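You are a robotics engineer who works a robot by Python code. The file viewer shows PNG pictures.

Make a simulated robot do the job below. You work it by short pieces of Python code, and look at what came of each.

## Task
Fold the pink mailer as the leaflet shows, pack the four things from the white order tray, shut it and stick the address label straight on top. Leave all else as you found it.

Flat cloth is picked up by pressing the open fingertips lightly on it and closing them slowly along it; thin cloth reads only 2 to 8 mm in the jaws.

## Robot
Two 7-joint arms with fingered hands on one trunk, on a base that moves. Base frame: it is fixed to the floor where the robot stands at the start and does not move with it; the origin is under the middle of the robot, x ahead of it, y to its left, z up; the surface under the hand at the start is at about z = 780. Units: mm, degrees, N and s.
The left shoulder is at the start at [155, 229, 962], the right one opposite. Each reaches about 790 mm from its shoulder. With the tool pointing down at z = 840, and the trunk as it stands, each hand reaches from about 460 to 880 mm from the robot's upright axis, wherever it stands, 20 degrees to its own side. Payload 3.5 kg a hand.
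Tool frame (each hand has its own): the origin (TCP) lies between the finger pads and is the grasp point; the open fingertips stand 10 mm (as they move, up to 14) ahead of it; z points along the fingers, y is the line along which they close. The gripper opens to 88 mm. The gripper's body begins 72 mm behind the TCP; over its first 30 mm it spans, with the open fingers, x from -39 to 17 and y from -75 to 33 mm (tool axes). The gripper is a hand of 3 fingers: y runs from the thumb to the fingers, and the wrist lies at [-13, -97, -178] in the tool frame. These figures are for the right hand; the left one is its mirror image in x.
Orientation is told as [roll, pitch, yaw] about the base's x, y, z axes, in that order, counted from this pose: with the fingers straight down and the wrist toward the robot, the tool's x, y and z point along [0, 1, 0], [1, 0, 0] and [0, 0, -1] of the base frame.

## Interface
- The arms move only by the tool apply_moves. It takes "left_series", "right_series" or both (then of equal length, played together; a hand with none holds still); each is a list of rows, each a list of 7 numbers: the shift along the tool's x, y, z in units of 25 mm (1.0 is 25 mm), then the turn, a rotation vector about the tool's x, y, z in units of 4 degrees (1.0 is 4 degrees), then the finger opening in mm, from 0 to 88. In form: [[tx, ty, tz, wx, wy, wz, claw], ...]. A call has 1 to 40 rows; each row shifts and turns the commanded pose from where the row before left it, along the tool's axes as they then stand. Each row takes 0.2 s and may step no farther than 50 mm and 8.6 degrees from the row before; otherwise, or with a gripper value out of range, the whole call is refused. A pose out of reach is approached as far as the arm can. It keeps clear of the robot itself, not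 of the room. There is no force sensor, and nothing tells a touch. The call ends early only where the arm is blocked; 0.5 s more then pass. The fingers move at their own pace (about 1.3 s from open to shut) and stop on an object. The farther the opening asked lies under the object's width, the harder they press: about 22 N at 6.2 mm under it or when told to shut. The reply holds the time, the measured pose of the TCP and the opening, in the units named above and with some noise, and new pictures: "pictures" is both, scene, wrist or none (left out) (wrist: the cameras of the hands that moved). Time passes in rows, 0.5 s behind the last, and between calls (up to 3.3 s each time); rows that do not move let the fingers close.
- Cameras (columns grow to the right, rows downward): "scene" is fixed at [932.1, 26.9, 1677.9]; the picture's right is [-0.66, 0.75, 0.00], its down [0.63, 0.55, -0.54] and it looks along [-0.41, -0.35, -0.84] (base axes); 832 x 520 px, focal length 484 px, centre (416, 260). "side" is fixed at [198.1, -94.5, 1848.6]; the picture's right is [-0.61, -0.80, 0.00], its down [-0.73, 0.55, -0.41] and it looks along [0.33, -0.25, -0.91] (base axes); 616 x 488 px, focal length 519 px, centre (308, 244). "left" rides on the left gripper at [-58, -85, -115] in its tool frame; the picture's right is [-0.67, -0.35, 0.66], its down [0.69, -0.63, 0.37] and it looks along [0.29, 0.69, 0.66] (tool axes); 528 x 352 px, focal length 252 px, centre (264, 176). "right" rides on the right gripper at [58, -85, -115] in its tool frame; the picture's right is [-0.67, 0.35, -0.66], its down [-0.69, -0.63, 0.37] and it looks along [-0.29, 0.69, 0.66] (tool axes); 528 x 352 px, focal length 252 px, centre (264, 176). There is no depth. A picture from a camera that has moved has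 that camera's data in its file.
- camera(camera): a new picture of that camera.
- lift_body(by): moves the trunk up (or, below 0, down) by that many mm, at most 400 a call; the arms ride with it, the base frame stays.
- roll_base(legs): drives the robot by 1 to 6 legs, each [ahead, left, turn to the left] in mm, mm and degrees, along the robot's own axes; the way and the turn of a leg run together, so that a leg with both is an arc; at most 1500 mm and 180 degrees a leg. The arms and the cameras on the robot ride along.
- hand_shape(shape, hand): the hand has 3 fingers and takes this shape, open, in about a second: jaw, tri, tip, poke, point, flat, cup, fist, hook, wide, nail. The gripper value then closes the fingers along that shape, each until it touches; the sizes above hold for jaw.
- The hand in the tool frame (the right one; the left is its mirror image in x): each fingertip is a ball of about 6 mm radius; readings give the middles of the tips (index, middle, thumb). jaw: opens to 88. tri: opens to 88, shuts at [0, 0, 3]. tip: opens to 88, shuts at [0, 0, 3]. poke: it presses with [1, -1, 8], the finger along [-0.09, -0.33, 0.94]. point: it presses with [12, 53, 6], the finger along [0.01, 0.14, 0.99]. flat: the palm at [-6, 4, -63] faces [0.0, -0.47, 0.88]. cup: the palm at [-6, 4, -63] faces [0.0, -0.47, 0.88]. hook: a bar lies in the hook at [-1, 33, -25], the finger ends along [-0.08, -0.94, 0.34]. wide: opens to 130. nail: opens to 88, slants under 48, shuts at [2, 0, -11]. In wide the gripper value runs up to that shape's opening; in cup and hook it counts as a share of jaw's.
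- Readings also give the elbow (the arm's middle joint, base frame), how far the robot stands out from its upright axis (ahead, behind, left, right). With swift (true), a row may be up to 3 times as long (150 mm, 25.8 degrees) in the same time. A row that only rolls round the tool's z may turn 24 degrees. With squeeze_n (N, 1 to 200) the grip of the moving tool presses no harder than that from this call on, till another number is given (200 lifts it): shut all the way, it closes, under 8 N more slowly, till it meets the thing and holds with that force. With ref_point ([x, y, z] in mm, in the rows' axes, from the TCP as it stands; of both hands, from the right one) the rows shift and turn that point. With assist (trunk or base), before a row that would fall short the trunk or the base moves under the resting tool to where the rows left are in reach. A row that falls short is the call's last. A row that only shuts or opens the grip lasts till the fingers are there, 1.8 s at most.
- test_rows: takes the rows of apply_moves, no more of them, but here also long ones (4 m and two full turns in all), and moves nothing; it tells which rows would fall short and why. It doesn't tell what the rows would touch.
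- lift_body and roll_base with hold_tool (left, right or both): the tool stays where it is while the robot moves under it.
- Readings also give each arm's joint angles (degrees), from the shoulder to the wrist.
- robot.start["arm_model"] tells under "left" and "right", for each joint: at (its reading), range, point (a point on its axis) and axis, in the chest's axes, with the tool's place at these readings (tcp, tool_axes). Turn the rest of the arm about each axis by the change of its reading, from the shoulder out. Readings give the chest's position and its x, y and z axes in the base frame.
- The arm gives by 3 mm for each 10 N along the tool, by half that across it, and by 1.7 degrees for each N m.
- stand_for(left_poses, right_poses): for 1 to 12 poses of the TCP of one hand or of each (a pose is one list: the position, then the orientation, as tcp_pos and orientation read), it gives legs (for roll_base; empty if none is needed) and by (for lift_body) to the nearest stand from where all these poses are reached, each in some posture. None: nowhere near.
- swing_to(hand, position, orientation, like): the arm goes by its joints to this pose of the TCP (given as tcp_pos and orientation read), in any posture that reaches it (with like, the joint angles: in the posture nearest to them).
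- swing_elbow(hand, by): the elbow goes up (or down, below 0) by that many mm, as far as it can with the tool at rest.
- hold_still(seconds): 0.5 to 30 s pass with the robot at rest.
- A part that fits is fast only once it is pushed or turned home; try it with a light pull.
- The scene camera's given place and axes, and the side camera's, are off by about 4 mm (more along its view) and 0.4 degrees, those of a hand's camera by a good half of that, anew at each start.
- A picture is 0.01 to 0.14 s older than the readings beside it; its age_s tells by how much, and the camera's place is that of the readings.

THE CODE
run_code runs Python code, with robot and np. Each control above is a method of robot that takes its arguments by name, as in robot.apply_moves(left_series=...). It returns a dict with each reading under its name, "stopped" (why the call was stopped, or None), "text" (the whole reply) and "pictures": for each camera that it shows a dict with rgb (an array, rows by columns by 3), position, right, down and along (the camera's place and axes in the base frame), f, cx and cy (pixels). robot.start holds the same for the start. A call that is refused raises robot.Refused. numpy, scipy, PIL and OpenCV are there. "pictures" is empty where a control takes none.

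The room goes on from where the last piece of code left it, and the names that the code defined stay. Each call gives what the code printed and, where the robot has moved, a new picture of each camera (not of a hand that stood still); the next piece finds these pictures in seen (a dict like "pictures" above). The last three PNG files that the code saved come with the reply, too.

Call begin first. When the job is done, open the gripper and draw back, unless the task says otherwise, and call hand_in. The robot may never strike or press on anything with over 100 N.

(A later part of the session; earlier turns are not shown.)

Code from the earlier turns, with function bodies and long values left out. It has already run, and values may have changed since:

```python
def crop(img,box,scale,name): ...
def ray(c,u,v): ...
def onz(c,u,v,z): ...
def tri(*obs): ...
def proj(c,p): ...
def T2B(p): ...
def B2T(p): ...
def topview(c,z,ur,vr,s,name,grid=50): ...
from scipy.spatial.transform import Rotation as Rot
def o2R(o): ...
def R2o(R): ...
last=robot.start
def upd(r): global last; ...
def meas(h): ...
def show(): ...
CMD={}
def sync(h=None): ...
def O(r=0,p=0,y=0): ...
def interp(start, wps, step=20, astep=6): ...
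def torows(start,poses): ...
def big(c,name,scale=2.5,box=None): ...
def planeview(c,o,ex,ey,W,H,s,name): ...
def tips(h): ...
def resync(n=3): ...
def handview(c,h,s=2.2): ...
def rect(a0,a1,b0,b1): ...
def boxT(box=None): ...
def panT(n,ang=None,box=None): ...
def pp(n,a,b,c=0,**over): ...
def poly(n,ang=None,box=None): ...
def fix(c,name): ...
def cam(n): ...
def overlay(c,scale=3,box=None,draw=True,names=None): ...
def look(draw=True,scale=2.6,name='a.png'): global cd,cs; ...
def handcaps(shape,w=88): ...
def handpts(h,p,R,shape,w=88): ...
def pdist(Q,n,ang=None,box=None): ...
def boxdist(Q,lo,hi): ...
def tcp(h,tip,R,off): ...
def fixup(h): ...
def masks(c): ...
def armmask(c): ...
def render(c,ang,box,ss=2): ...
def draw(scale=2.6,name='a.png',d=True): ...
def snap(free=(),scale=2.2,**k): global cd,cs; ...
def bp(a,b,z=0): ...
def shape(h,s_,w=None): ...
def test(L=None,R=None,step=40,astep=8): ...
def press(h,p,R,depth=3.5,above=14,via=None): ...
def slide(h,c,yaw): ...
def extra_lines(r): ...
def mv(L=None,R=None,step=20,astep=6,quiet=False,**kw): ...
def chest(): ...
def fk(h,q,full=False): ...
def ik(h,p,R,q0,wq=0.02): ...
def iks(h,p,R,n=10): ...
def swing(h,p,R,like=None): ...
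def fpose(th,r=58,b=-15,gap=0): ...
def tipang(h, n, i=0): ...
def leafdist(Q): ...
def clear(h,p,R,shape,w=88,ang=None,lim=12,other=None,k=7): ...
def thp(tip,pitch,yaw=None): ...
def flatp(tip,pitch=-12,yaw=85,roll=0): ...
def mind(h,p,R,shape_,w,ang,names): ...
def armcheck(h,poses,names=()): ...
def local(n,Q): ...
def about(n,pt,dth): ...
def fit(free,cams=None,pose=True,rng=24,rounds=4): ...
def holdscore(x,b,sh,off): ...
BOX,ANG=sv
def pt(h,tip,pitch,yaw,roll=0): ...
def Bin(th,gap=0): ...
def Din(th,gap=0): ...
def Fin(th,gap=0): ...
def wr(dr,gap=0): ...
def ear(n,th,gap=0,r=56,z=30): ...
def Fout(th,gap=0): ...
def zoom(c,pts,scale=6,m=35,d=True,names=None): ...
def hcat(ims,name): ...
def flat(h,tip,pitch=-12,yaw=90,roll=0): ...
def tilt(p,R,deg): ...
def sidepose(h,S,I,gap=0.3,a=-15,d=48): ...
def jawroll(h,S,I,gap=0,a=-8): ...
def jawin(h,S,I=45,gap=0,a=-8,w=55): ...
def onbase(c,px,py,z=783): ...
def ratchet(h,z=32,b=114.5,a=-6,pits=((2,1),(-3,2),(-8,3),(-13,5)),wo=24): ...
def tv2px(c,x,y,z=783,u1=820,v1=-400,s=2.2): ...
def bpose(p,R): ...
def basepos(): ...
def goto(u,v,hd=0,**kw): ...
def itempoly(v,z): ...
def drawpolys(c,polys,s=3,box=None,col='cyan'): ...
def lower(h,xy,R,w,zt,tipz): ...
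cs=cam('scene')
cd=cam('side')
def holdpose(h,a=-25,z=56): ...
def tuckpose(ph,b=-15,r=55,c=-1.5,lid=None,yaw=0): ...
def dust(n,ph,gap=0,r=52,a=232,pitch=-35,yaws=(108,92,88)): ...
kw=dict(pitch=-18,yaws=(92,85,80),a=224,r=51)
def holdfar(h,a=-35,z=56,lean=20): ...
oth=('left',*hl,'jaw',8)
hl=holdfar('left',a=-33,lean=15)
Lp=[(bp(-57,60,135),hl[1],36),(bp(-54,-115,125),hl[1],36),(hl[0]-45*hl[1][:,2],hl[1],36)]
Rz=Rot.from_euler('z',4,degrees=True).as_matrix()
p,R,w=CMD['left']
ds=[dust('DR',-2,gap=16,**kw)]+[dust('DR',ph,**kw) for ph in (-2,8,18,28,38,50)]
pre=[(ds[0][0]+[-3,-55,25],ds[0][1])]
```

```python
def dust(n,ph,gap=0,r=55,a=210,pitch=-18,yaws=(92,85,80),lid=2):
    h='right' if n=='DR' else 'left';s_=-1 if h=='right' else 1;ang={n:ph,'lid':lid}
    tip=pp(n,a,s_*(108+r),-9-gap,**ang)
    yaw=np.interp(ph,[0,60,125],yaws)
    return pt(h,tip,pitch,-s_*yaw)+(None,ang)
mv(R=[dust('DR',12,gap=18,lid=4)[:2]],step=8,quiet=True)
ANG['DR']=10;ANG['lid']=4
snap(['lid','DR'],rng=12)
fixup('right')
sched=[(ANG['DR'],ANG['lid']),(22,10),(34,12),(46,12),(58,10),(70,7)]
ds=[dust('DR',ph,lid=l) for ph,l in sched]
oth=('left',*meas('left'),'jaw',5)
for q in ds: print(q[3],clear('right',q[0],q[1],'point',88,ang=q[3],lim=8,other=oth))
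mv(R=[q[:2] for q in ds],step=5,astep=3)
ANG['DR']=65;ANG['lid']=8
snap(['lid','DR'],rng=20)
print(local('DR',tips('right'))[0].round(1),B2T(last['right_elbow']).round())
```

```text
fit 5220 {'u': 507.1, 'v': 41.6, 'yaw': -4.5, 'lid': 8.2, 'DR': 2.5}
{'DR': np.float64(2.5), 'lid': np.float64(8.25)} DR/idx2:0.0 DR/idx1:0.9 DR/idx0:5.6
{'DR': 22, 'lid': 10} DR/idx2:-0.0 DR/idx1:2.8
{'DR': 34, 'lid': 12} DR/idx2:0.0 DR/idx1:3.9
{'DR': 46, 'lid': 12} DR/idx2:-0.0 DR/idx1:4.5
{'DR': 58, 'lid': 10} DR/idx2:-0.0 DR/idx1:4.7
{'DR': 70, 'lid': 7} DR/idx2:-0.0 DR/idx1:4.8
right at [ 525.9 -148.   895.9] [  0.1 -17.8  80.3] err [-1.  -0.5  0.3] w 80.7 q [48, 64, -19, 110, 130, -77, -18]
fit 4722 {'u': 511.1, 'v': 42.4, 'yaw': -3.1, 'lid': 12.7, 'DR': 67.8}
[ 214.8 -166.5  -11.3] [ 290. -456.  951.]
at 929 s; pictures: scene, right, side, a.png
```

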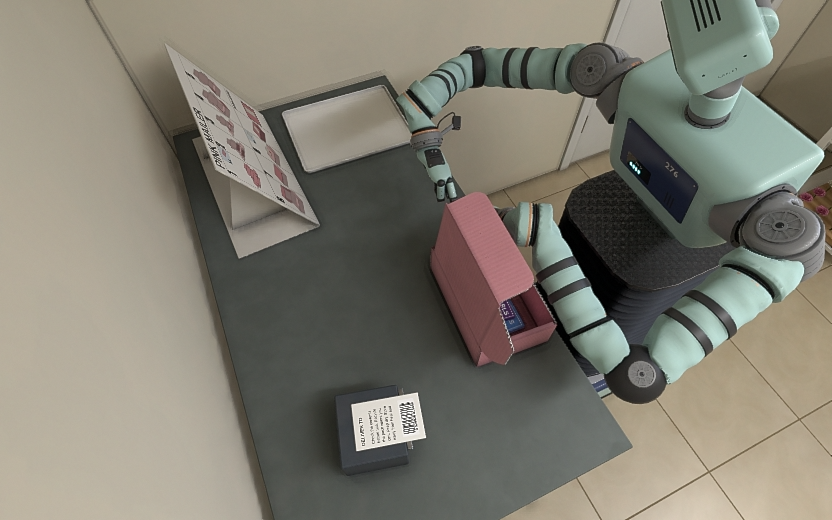

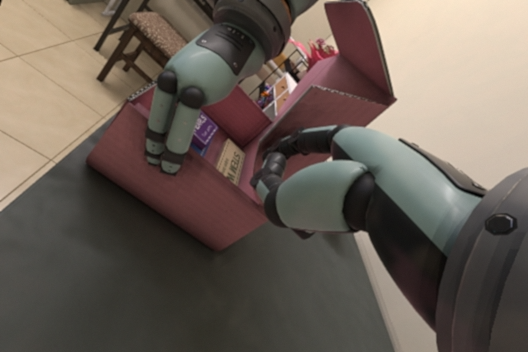

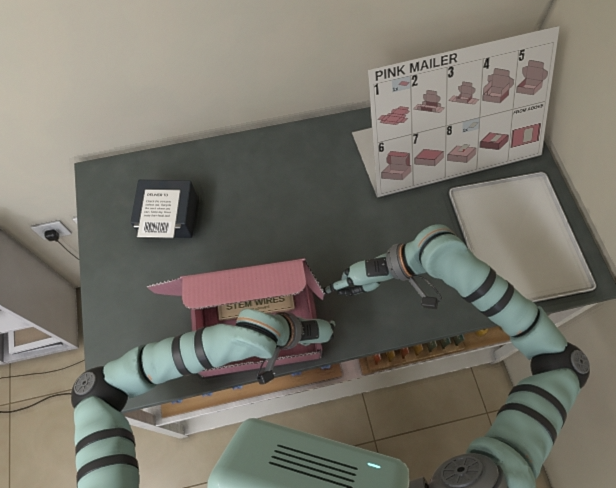

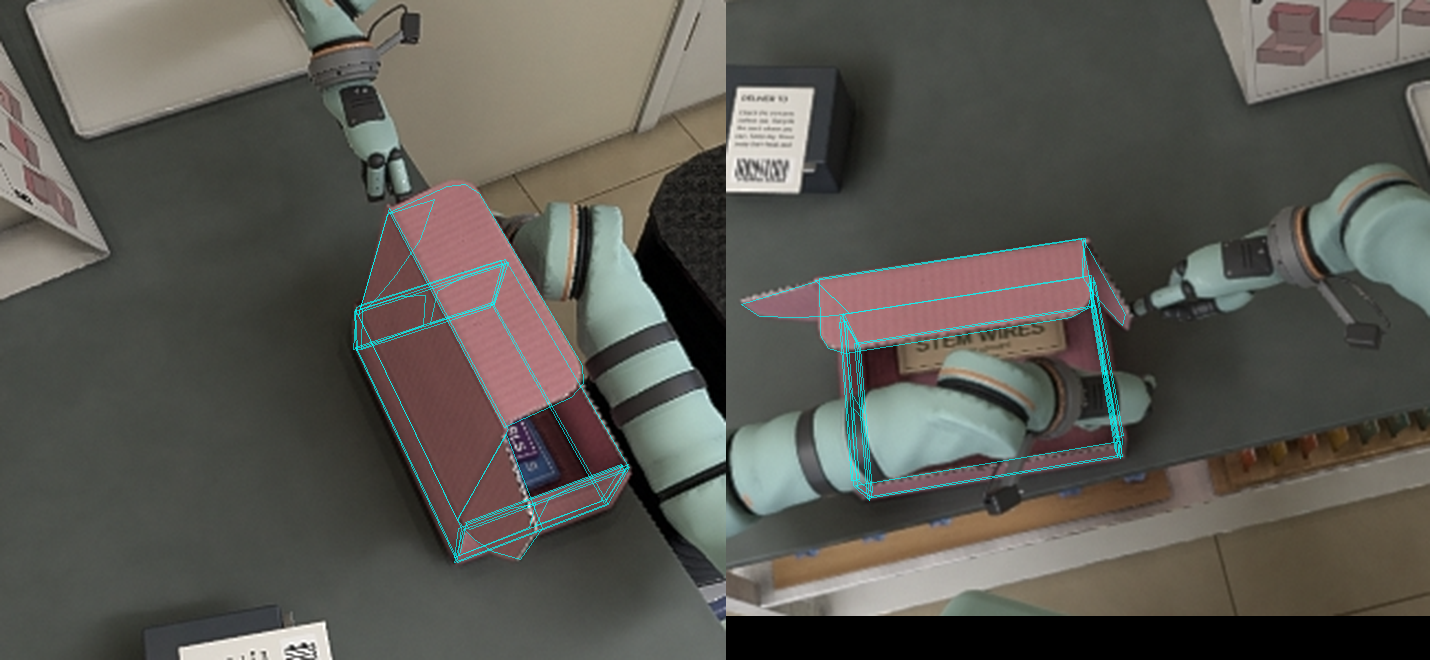

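```python
ds=[dust('DR',ph,lid=l,r=53,a=216) for ph,l in ((78,12),(90,10),(100,8),(110,6),(122,4))]
for q in ds: print(q[3],clear('right',q[0],q[1],'point',88,ang=q[3],lim=10,other=oth))
mv(R=[q[:2] for q in ds],step=5,astep=3)
ANG['DR']=120;ANG['lid']=5
snap(['lid','DR'],rng=10)
print(local('DR',tips('right'))[0].round(1))
cr=cam('right');cl=cam('left');hcat([overlay(cr,1.6,(0,0,528,352),True),overlay(cl,1.6,(0,0,528,352),True)],'z.png')
```

```text
{'DR': 78, 'lid': 12} DR/idx2:-0.0 DR/idx1:5.2
{'DR': 90, 'lid': 10} DR/idx2:0.0 DR/idx1:5.1
{'DR': 100, 'lid': 8} DR/idx2:-0.0 DR/idx1:5.0
{'DR': 110, 'lid': 6} DR/idx2:-0.0 DR/idx1:4.8
{'DR': 122, 'lid': 4} DR/idx2:0.0 DR/idx1:4.6
right at [535.9 -97.9 903.4] [  0.  -18.   77.3] err [-1.7  0.9 -0.9] w 80.7 q [54, 60, -25, 112, 120, -72, -8]
fit 4987 {'u': 511.4, 'v': 42.4, 'yaw': -3.3, 'lid': 5.0, 'DR': 120.0}
[ 214.1 -160.3   -9.6]
at 932 s; pictures: scene, right, side, a.png, z.png
```

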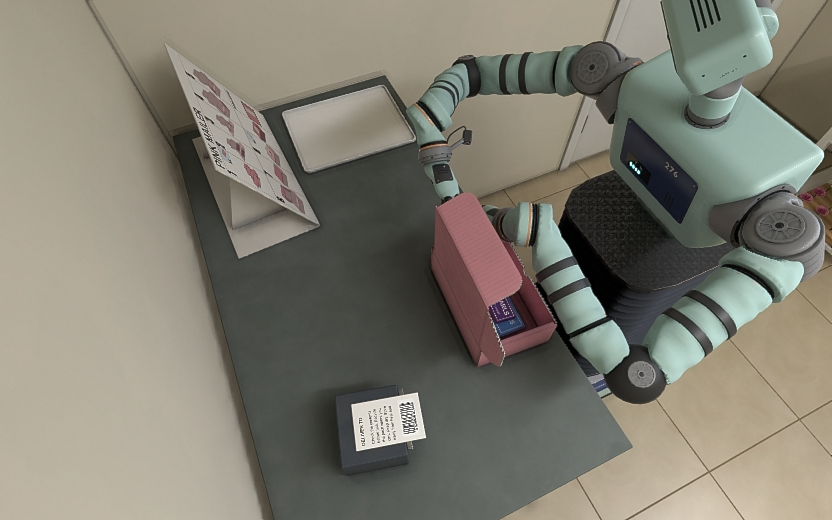

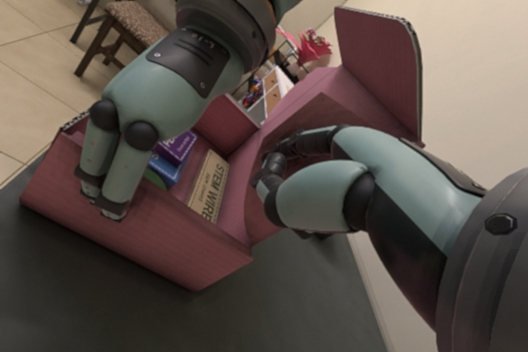

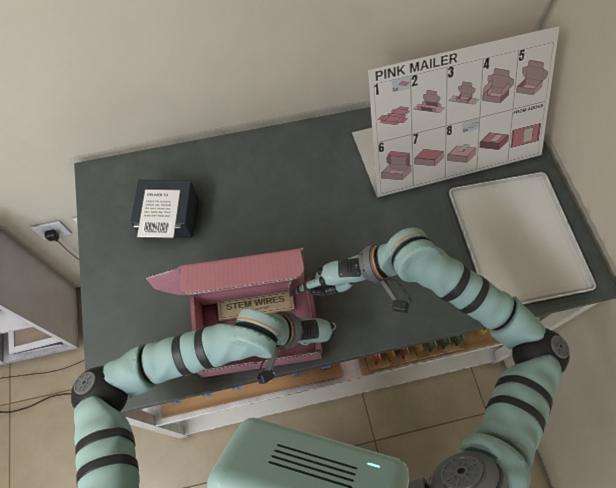

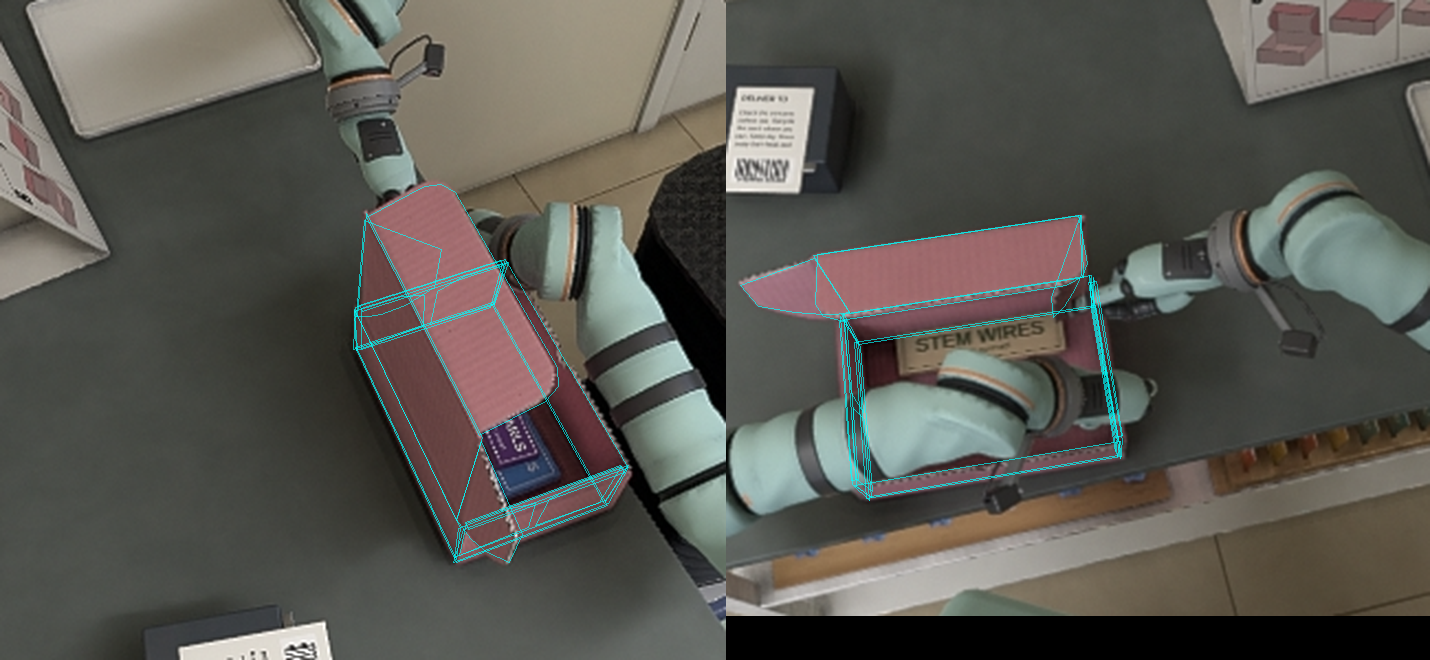

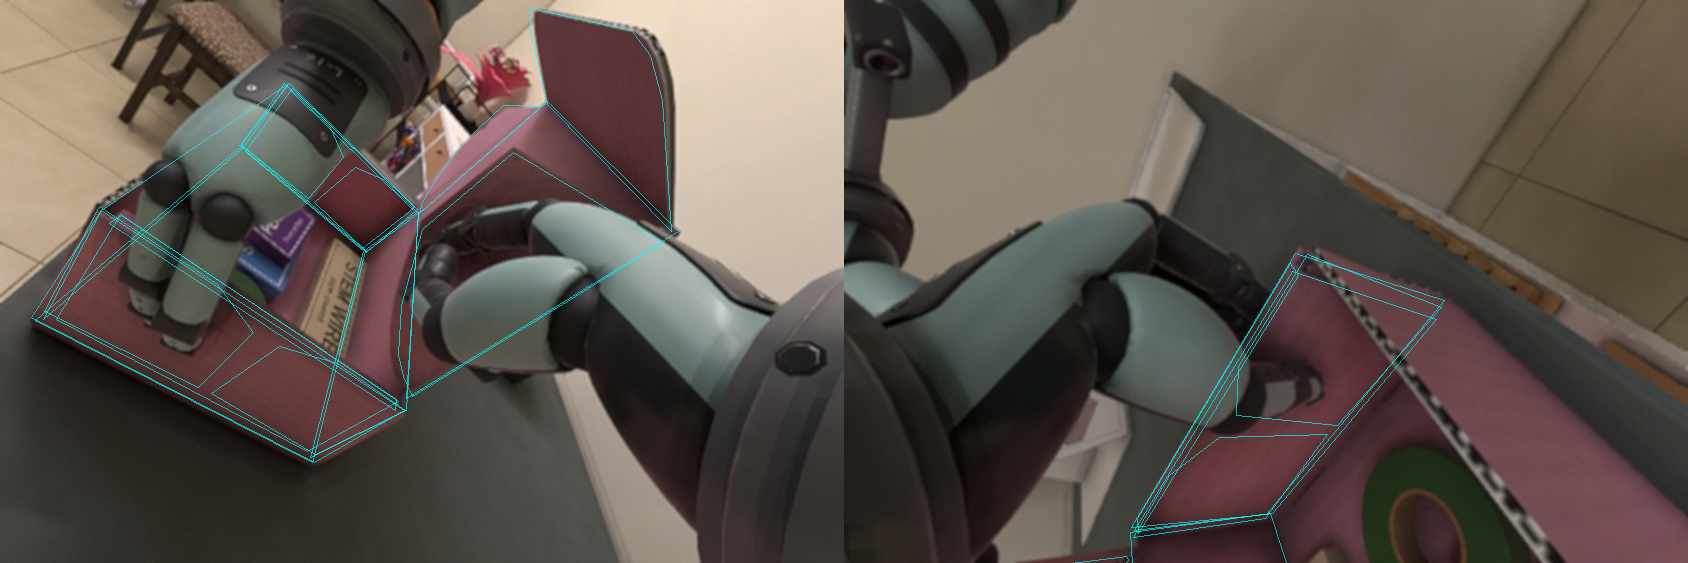

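```python
upd(robot.hold_still(seconds=1))
mv(R=[dust('DR',ph,lid=l,r=53,a=216,gap=g)[:2] for ph,l,g in ((105,6,0),(90,7,2),(80,7,25))],step=8,quiet=True)
ANG['DR']=88;ANG['lid']=7
snap(['lid','DR'],rng=10)
pts=[pp('DR',268,-174),pp('DR',214,-174),pp('lid',298,-108),pp('lid',150,-108),bp(-20,-118,75)]
cr=cam('right')
a,_=zoom(cd,np.array(pts),8,18,False);b,_=zoom(cd,np.array(pts),8,18,True);hcat([a,b,overlay(cr,1.6,(100,0,450,300),True)],'z.png')
```

```text
fit 4919 {'u': 511.2, 'v': 42.6, 'yaw': -3.8, 'lid': 6.2, 'DR': 84.7}
at 936 s; pictures: scene, right, side, a.png, z.png
```

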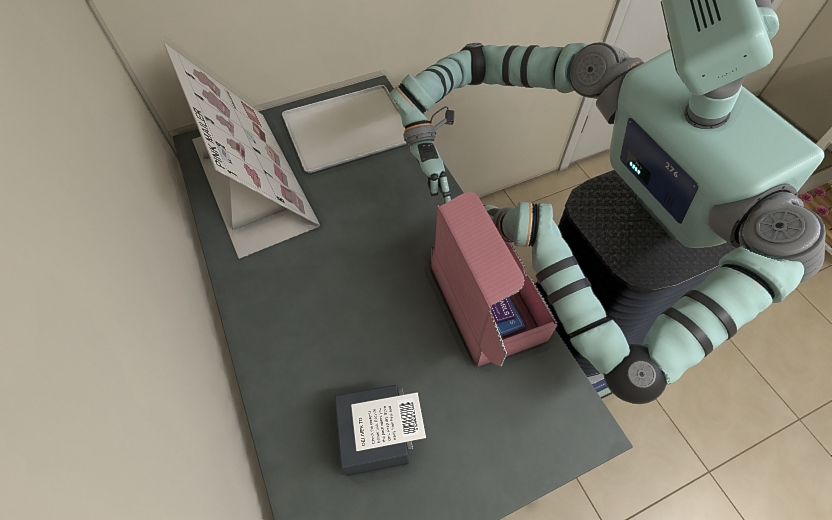

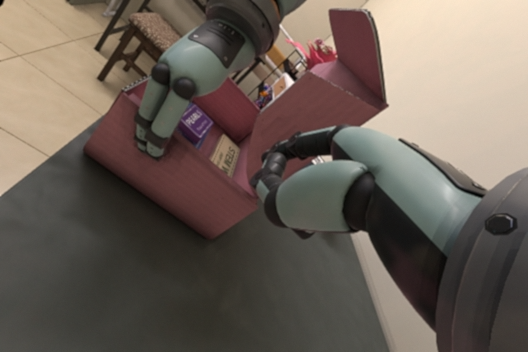

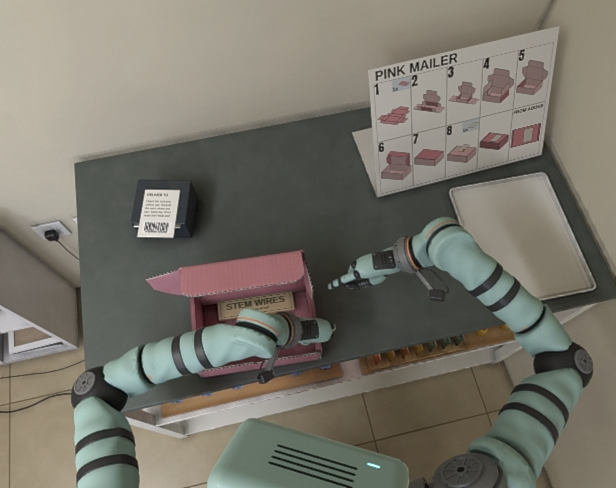

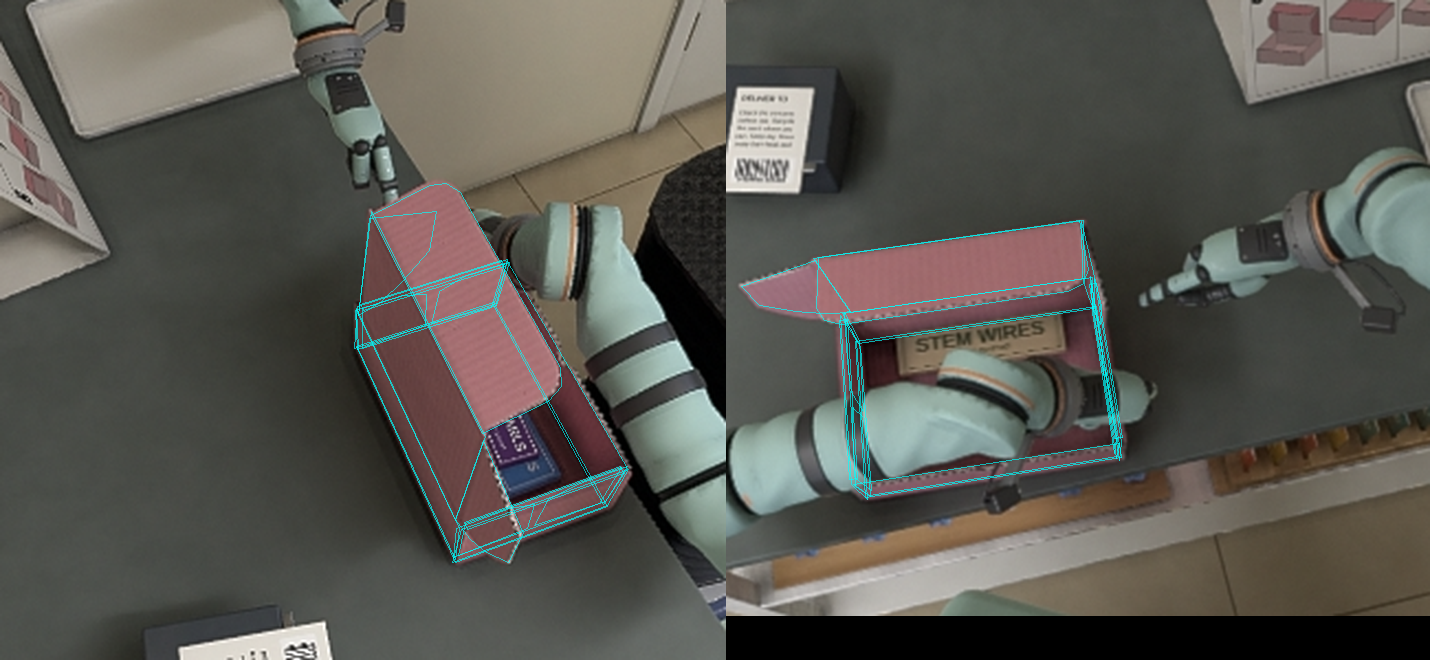

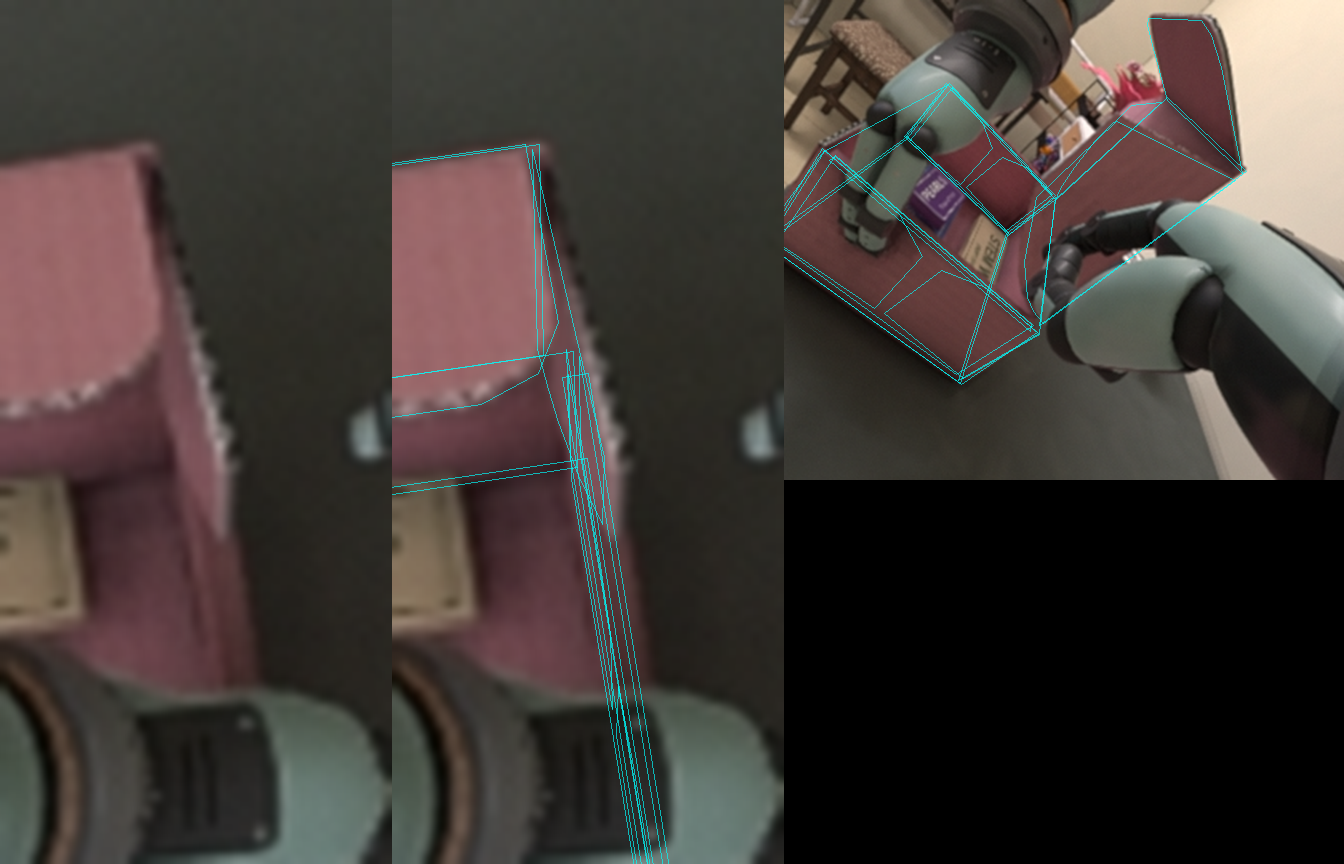

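```python
ds=[dust('DR',ph,lid=l,r=53,a=216,gap=g) for ph,l,g in ((83,7,3),(95,7,0),(108,6,0),(120,4,0),(131,2,0))]
for q in ds[-2:]: print(q[3],clear('right',q[0],q[1],'point',88,ang=q[3],lim=14,other=oth))
mv(R=[q[:2] for q in ds],step=6,astep=3)
upd(robot.hold_still(seconds=2))
cr0=cam('right')
mv(R=[dust('DR',ph,lid=l,r=53,a=216,gap=g)[:2] for ph,l,g in ((115,5,0),(95,7,2),(85,7,30))],step=8,quiet=True)
ANG['DR']=91;ANG['lid']=6
snap(['lid'],rng=5)
cr=cam('right')
a,_=zoom(cd,np.array(pts),8,18,False);b,_=zoom(cd,np.array(pts),8,18,True);hcat([a,b,overlay(cr,2.2,(100,0,450,300),True)],'z.png')
```

```text
{'DR': 120, 'lid': 4} DR/idx2:0.0 DR/idx1:4.7
{'DR': 131, 'lid': 2} DR/idx2:0.0 DR/idx1:4.4
right at [539.4 -91.3 906.8] [  0.2 -18.1  76.7] err [-3.3  0.6  1. ] w 80.5 q [56, 59, -26, 112, 118, -72, -7]
fit 5099 {'u': 511.2, 'v': 42.6, 'yaw': -3.8, 'lid': 6.4}
at 944 s; pictures: scene, right, side, a.png, z.png
```

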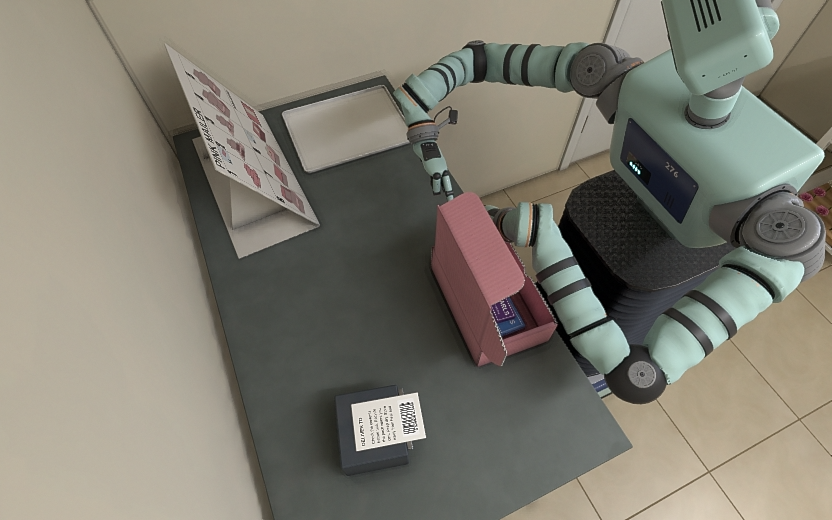

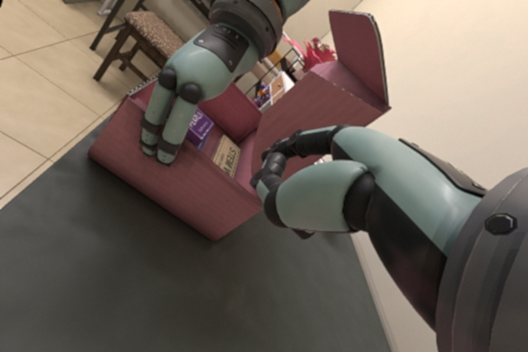

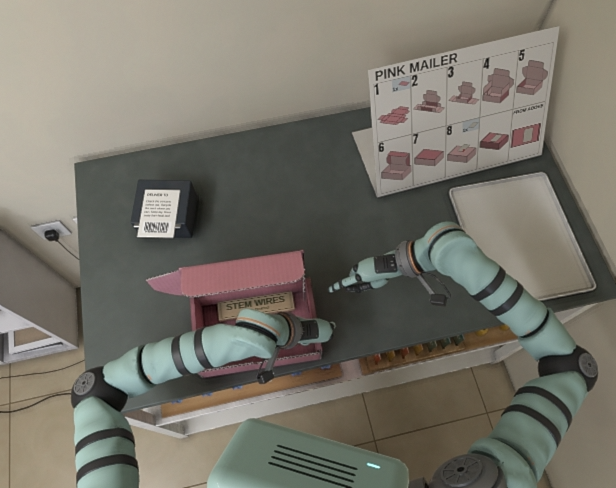

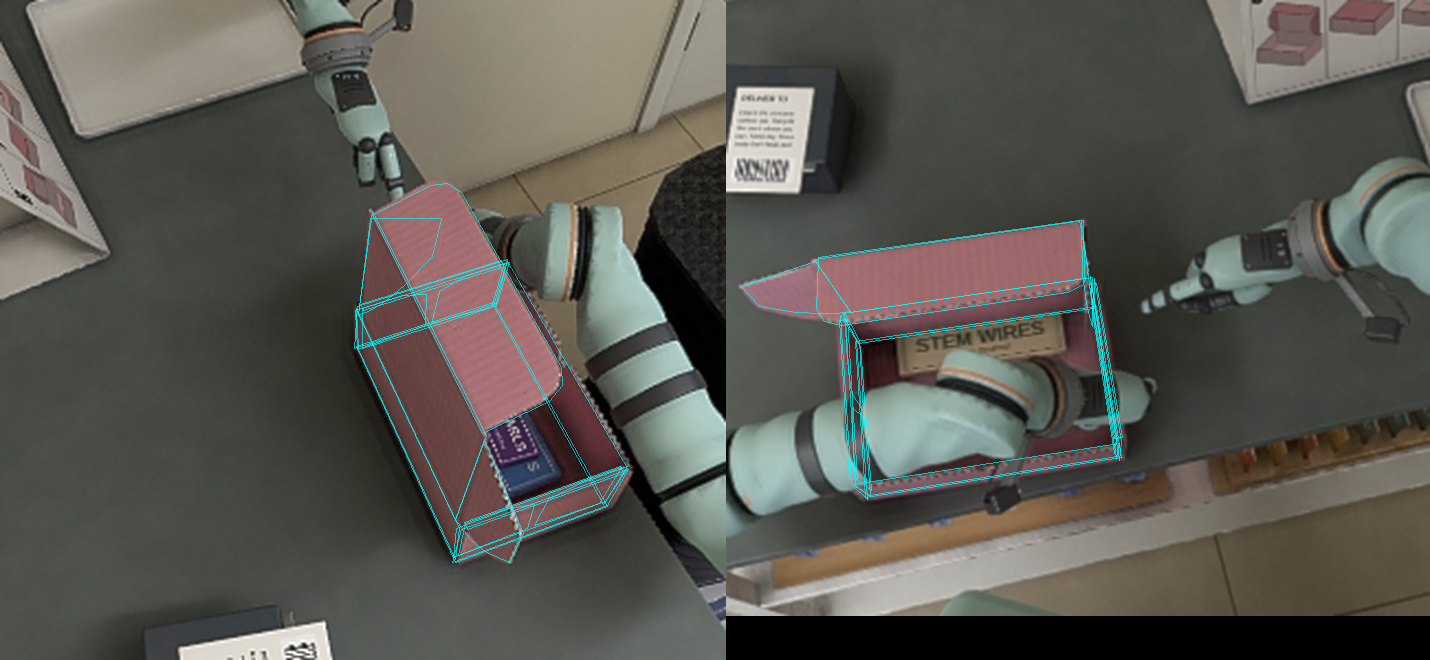

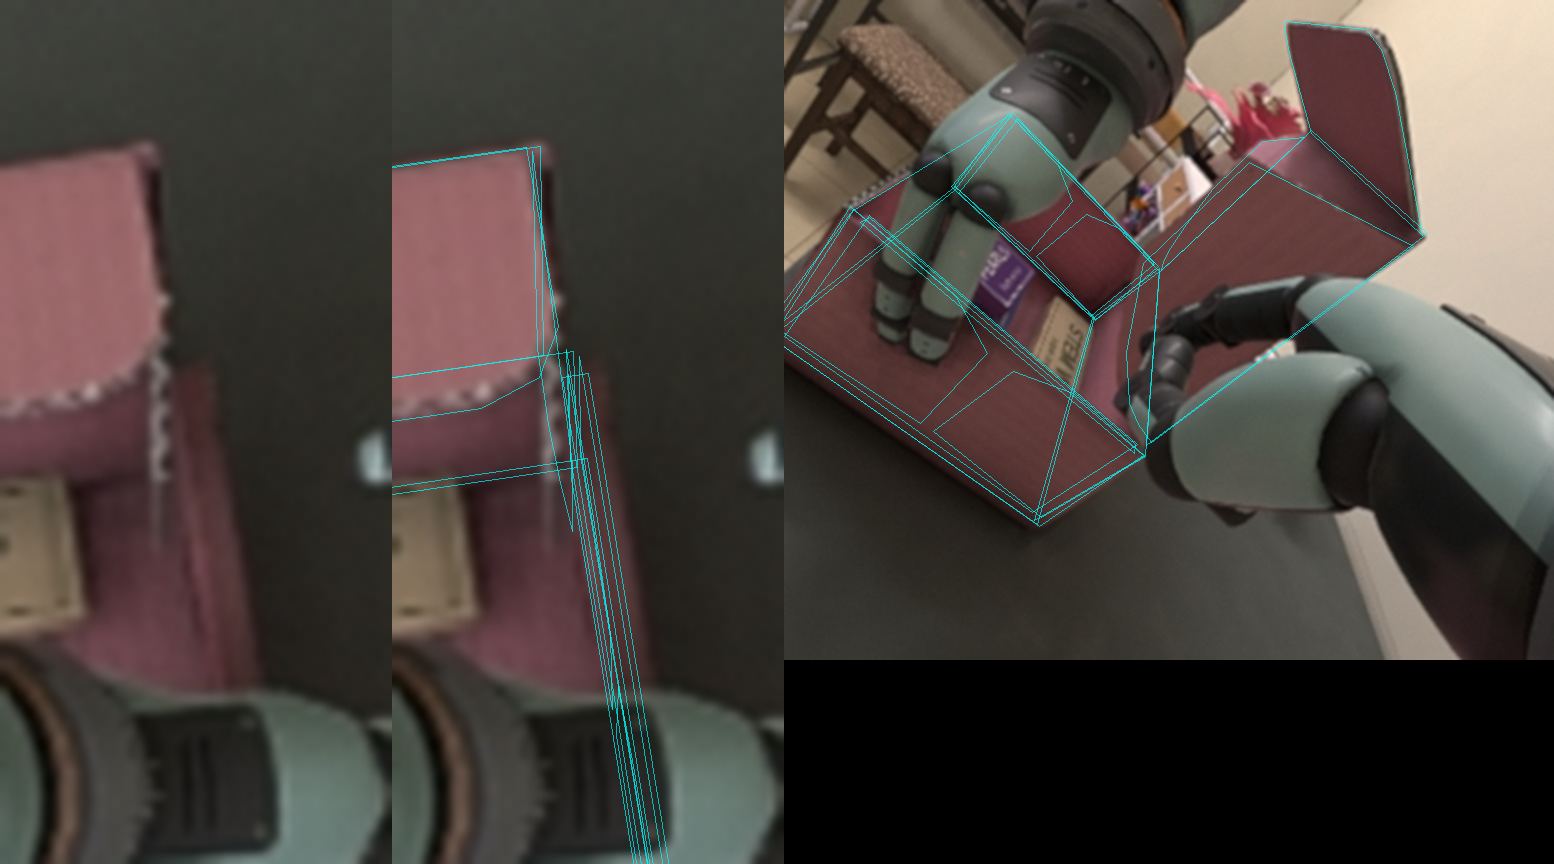

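```python
ANG['DR']=94
mv(L=[(None,None,36)],quiet=True)
p,R,w=CMD['left']
Lp=[(p-45*R[:,2]+[0,0,3],R),(bp(-60,-112,125),R),(bp(-62,60,135),R),(np.array([470,280,935.]),O(0,-10,-80))]
pR,RR,_=CMD['right'];Rq=[(pR+[-40,-55,30],RR)]
print([clear('left',q[0],q[1],'jaw',36,lim=15) for q in Lp]);armcheck('left',Lp,names=['tuck','DL'])
if test(L=Lp,R=Rq):
    mv(L=Lp,R=Rq,step=20)
    shape('right','jaw',36);shape('left','point')
    goto(40,62)
    snap(['lid','DL','tuck'],rng=5)
    hr=holdfar('right',a=-35,lean=17)
    print(clear('right',*hr,'jaw',36,lim=25,k=30))
    Rq=[(bp(-75,-190,135),hr[1],36),(bp(-64,-60,135),hr[1],36),(bp(-58,115,125),hr[1],36),(hr[0]-45*hr[1][:,2],hr[1],36),hr]
    print([clear('right',q[0],q[1],'jaw',36,lim=25) for q in Rq[:-1]])
    test(R=Rq);armcheck('right',[q[:2] for q in Rq],names=['DR','tuck','SR','F'])
    ds=[dust('DL',2,gap=18,lid=6)]+[dust('DL',ph,lid=l) for ph,l in ((2,6),(22,10),(46,12),(70,10),(100,7),(130,2))]
    pre=[(ds[0][0]+[-3,55,25],ds[0][1])]
    test(L=pre+[q[:2] for q in ds]);armcheck('left',pre+ds);print([clear('left',q[0],q[1],'point',88,ang=q[3],lim=0) for q in pre*0+ds])
```

```text
['', '', '', '']
left keep worst (36, 'tuck', 0) elbow z [976, 996, 1000, 1005]
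left mid worst (36, 'tuck', 0) elbow z [991, 1021, 1029, 1027]
13 rows: ['every row is in reach']
left at [472.6 280.1 933.7] [ -0.1 -10.1 -80.4] err [ 2.6  0.1 -1.3] w 35.6 q [38, 92, -14, 115, 151, -74, -30]
right at [ 488.6 -219.   930.5] [  0.1 -17.9  79.7] err [-1.9 -1.8 -1.1] w 0.1 q [35, 77, -5, 113, 145, -80, -24]
base [43. 63.] 0.2 None []
fit 6852 {'u': 511.2, 'v': 42.6, 'yaw': -3.8, 'lid': 6.2, 'DL': 5.7, 'tuck': 63.2}
SL/idx1:11.5 IL/thb2:12.4 SL/idx2:12.7 SL/idx0:12.8 PL/idx1:13.0 PL/idx0:13.4 SL/mid2:13.9 IL/thb1:14.4 FeL/idx1:14.7 SL/mid1:14.8 PL/idx2:15.2 FeL/idx2:15.7 FeL/thb2:16.0 FeL/idx0:16.3 PL/mid1:16.4 FeL/mid2:16.9 PL/mid2:16.9 PL/thb1:17.0 PL/thb2:17.5 FeL/mid1:17.8 FeL/thb1:18.0 IL/idx1:18.1 F/thb0:18.6 IL/idx0:18.6 SL/thb2:19.0 IL/idx2:19.3 IL/thb0:20.0 IL/mid2:20.5 PL/thb0:20.5 SL/mid0:20.6
['', '', '', 'PL/idx2:22.2 SL/idx2:22.4 IL/thb2:24.8 PL/thb2:24.9']
15 rows: ['every row is in reach']
right keep worst (36, 'tuck', 4) elbow z [998, 951, 941, 921, 895]
right mid worst (30, 'DR', 4) elbow z [1032, 997, 1000, 991, 963]
12 rows: ['every row is in reach']
left keep worst (146, 'table', 7) elbow z [1004, 984, 979, 971, 964, 961, 958, 957]
left mid worst (128, 'table', 2) elbow z [993, 964, 954, 945, 938, 938, 939, 943]
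['', 'DL/idx2:-0.0', 'DL/idx2:-0.0', 'DL/idx2:-0.0', '', 'DL/idx2:-0.0', 'DL/idx2:-0.0']
at 957 s; pictures: scene, right, left, side, a.png
```

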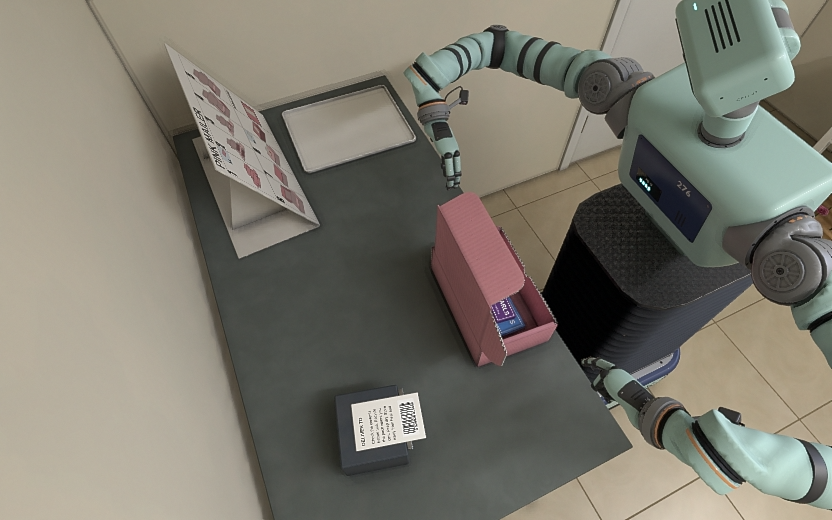

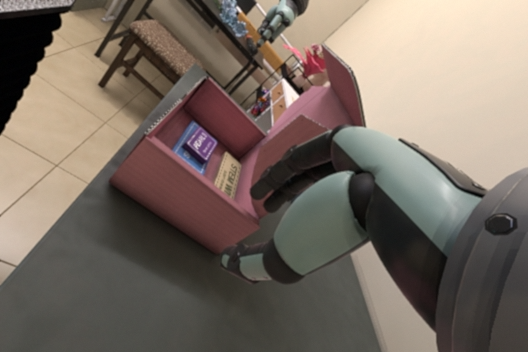

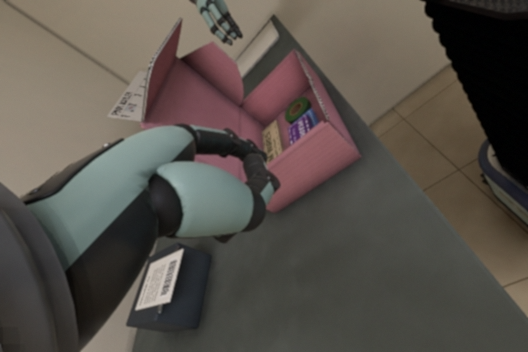

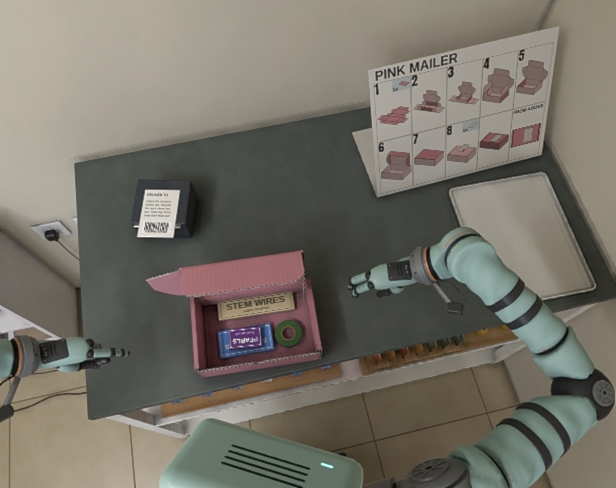

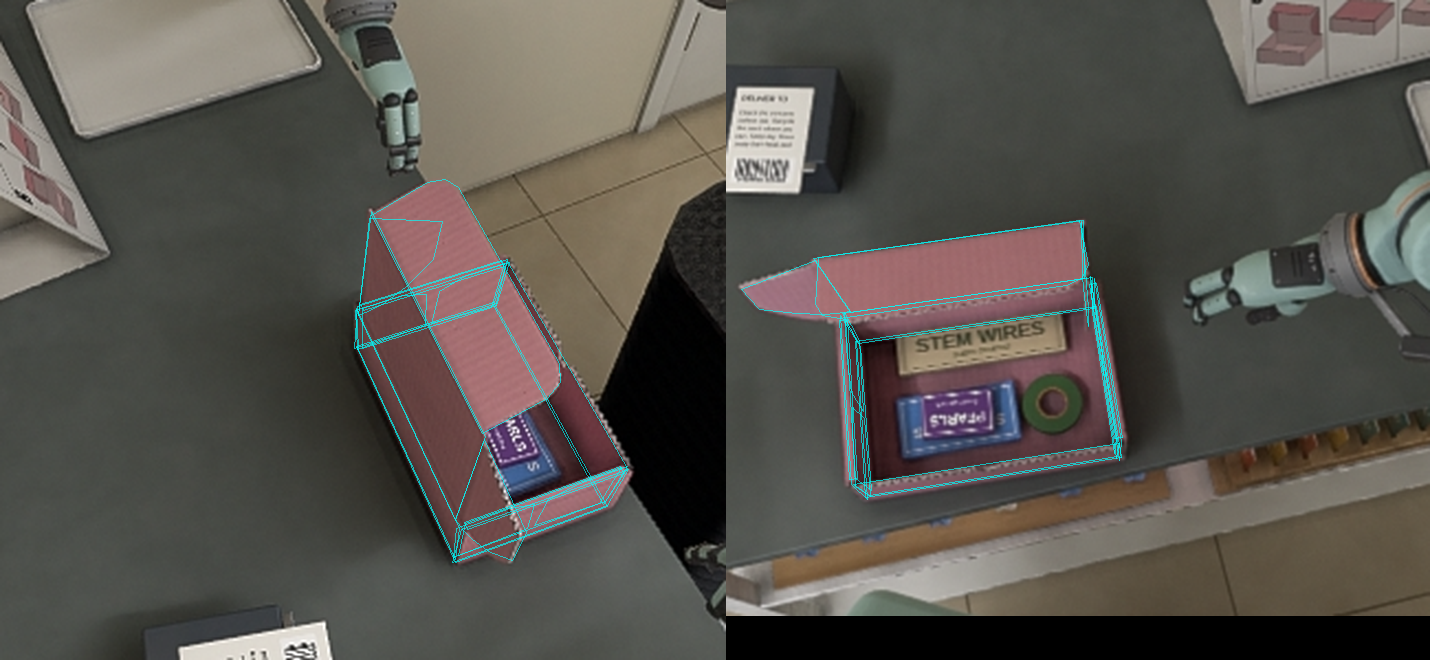

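```python
mv(R=Rq[:-1],step=22,astep=7,quiet=True);fixup('right')
mv(R=[hr],step=10)
mv(R=[(None,None,0)],squeeze_n=20)
p,R,w=CMD['right'];mv(R=[(p+[0,0,-3],R)],step=3)
print(local('base',tips('right')).round(1),B2T(last['right_elbow']).round())
snap(['lid','DL'],rng=5)
ds=[dust('DL',3,gap=18,lid=6)]+[dust('DL',ph,lid=l) for ph,l in ((3,6),(22,11),(34,13),(46,13),(58,12),(70,10))]
pre=[(ds[0][0]+[-3,55,25],ds[0][1])]
mv(L=pre,step=22,quiet=True);fixup('left')
mv(L=[ds[0][:2]],step=12)
mv(L=[q[:2] for q in ds[1:]],step=5,astep=3)
ANG['DL']=65;ANG['lid']=12
snap(['lid','DL'],rng=16)
print(local('DL',tips('left'))[0].round(1),B2T(last['left_elbow']).round())
```

```text
right at [484.2 161.2 838.7] [-17.   -3.9  87.4] err [ 0.3  1.  -0.3] w 35.8 q [75, 28, -57, 114, 74, -80, 24]
right at [484.  161.2 838.2] [-17.1  -3.8  87.3] err [ 0.1  1.  -0.8] w 8.3 q [75, 28, -57, 114, 74, -80, 24]
right at [483.6 160.9 836.4] [-17.   -3.8  87.4] err [-0.4  0.7  0.4] w 7.9 q [75, 28, -57, 114, 73, -80, 24]
[[-38.3 126.5  50.3]
 [-25.6 126.2  56. ]
 [-33.1 109.4  51.6]] [ 422. -225.  931.]
fit 5197 {'u': 511.2, 'v': 42.6, 'yaw': -3.8, 'lid': 6.4, 'DL': 6.4}
left at [639.3 249.5 897.8] [  0.2 -18.1 -95.2] err [-0.1 -1.  -1.4] w 80.6 q [70, 51, -29, 68, 148, -106, -35]
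left at [556.1 224.7 893.5] [  0.2 -18.2 -87.6] err [ 0.7 -2.2  0.7] w 80.6 q [54, 60, -23, 101, 136, -85, -24]
fit 4432 {'u': 513.2, 'v': 42.0, 'yaw': -3.7, 'lid': 13.8, 'DL': 71.7}
[214.  158.8 -12.6] [327. 521. 949.]
at 974 s; pictures: scene, right, left, side, a.png
```

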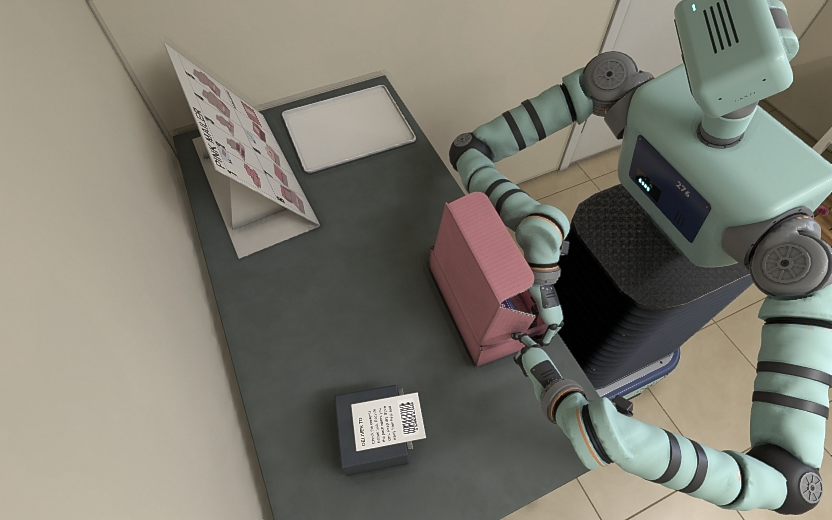

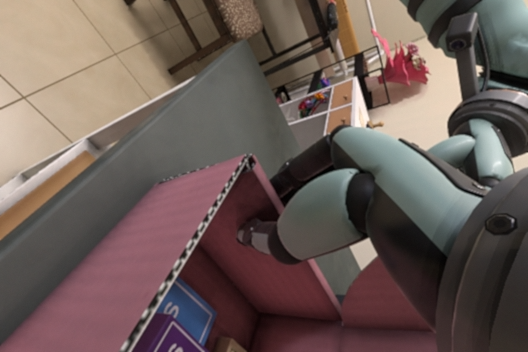

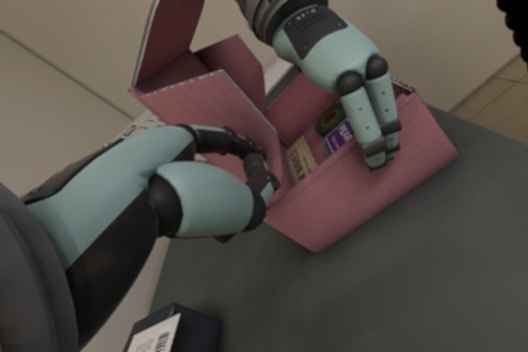

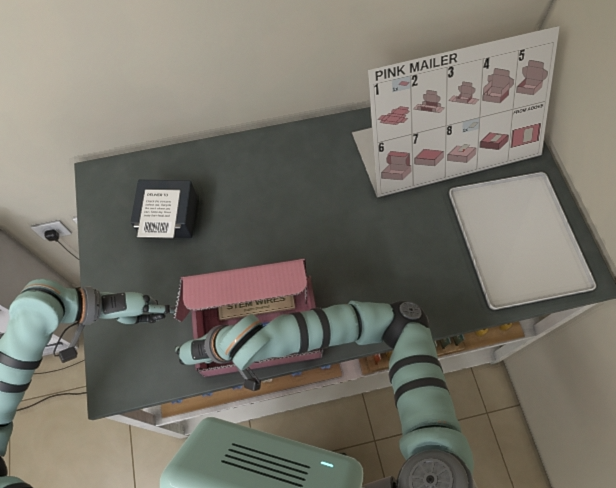

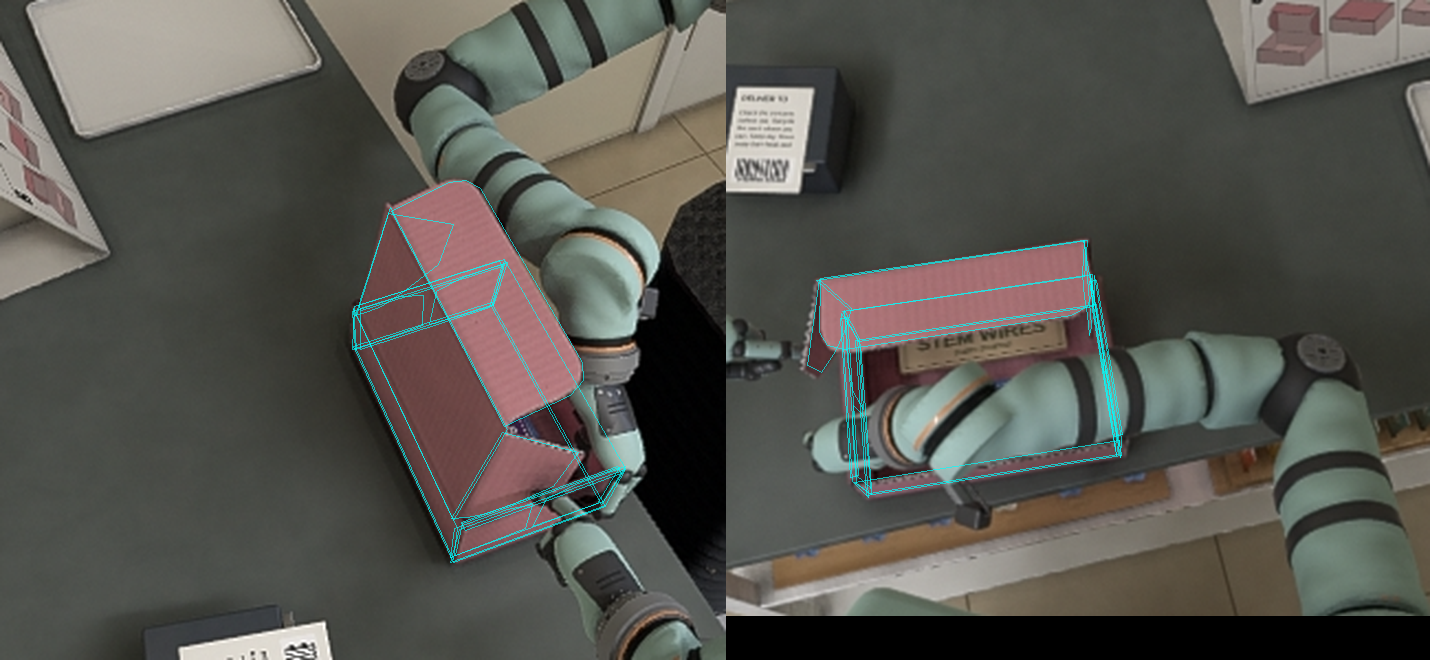

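```python
oth=('right',*meas('right'),'jaw',8)
ds=[dust('DL',ph,lid=l,r=53,a=216) for ph,l in ((80,13),(92,11),(104,8),(117,5),(130,2))]
for q in ds[-2:]: print(q[3],clear('left',q[0],q[1],'point',88,ang=q[3],lim=10,other=oth))
mv(L=[q[:2] for q in ds],step=5,astep=3)
upd(robot.hold_still(seconds=3))
ANG['DL']=128;ANG['lid']=4
snap(['lid','DL'],rng=8);print(local('DL',tips('left'))[0].round(1))
mv(L=[dust('DL',ph,lid=l,r=53,a=216,gap=g)[:2] for ph,l,g in ((115,5,0),(95,7,2),(85,7,35))],step=8,quiet=True)
ANG['DL']=92;ANG['lid']=7
snap(['lid','DL'],rng=6)
pts=[pp('DL',268,174),pp('DL',214,174),pp('lid',298,108),pp('lid',150,108),bp(-20,118,75)]
a,_=zoom(cd,np.array(pts),6,14,False);b,_=zoom(cd,np.array(pts),6,14,True);c_,_=zoom(cs,np.array(pts),6,14,False);d_,_=zoom(cs,np.array(pts),6,14,True);hcat([a,b,c_,d_],'z.png')
```

```text
{'DL': 117, 'lid': 5} DL/idx2:-0.0 DL/idx1:4.7
{'DL': 130, 'lid': 2} DL/idx2:0.0 DL/idx1:4.5
left at [562.7 171.8 907.2] [ -0.2 -18.  -83.5] err [ 1.1 -0.3  1.4] w 0.1 q [60, 55, -27, 104, 126, -79, -14]
fit 4960 {'u': 514.0, 'v': 40.4, 'yaw': -4.1, 'lid': 2.7, 'DL': 128.0}
[215.9 158.9  -8.7]
fit 5058 {'u': 513.4, 'v': 41.2, 'yaw': -3.9, 'lid': 6.0, 'DL': 99.5}
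at 983 s; pictures: scene, left, side, a.png, z.png
```

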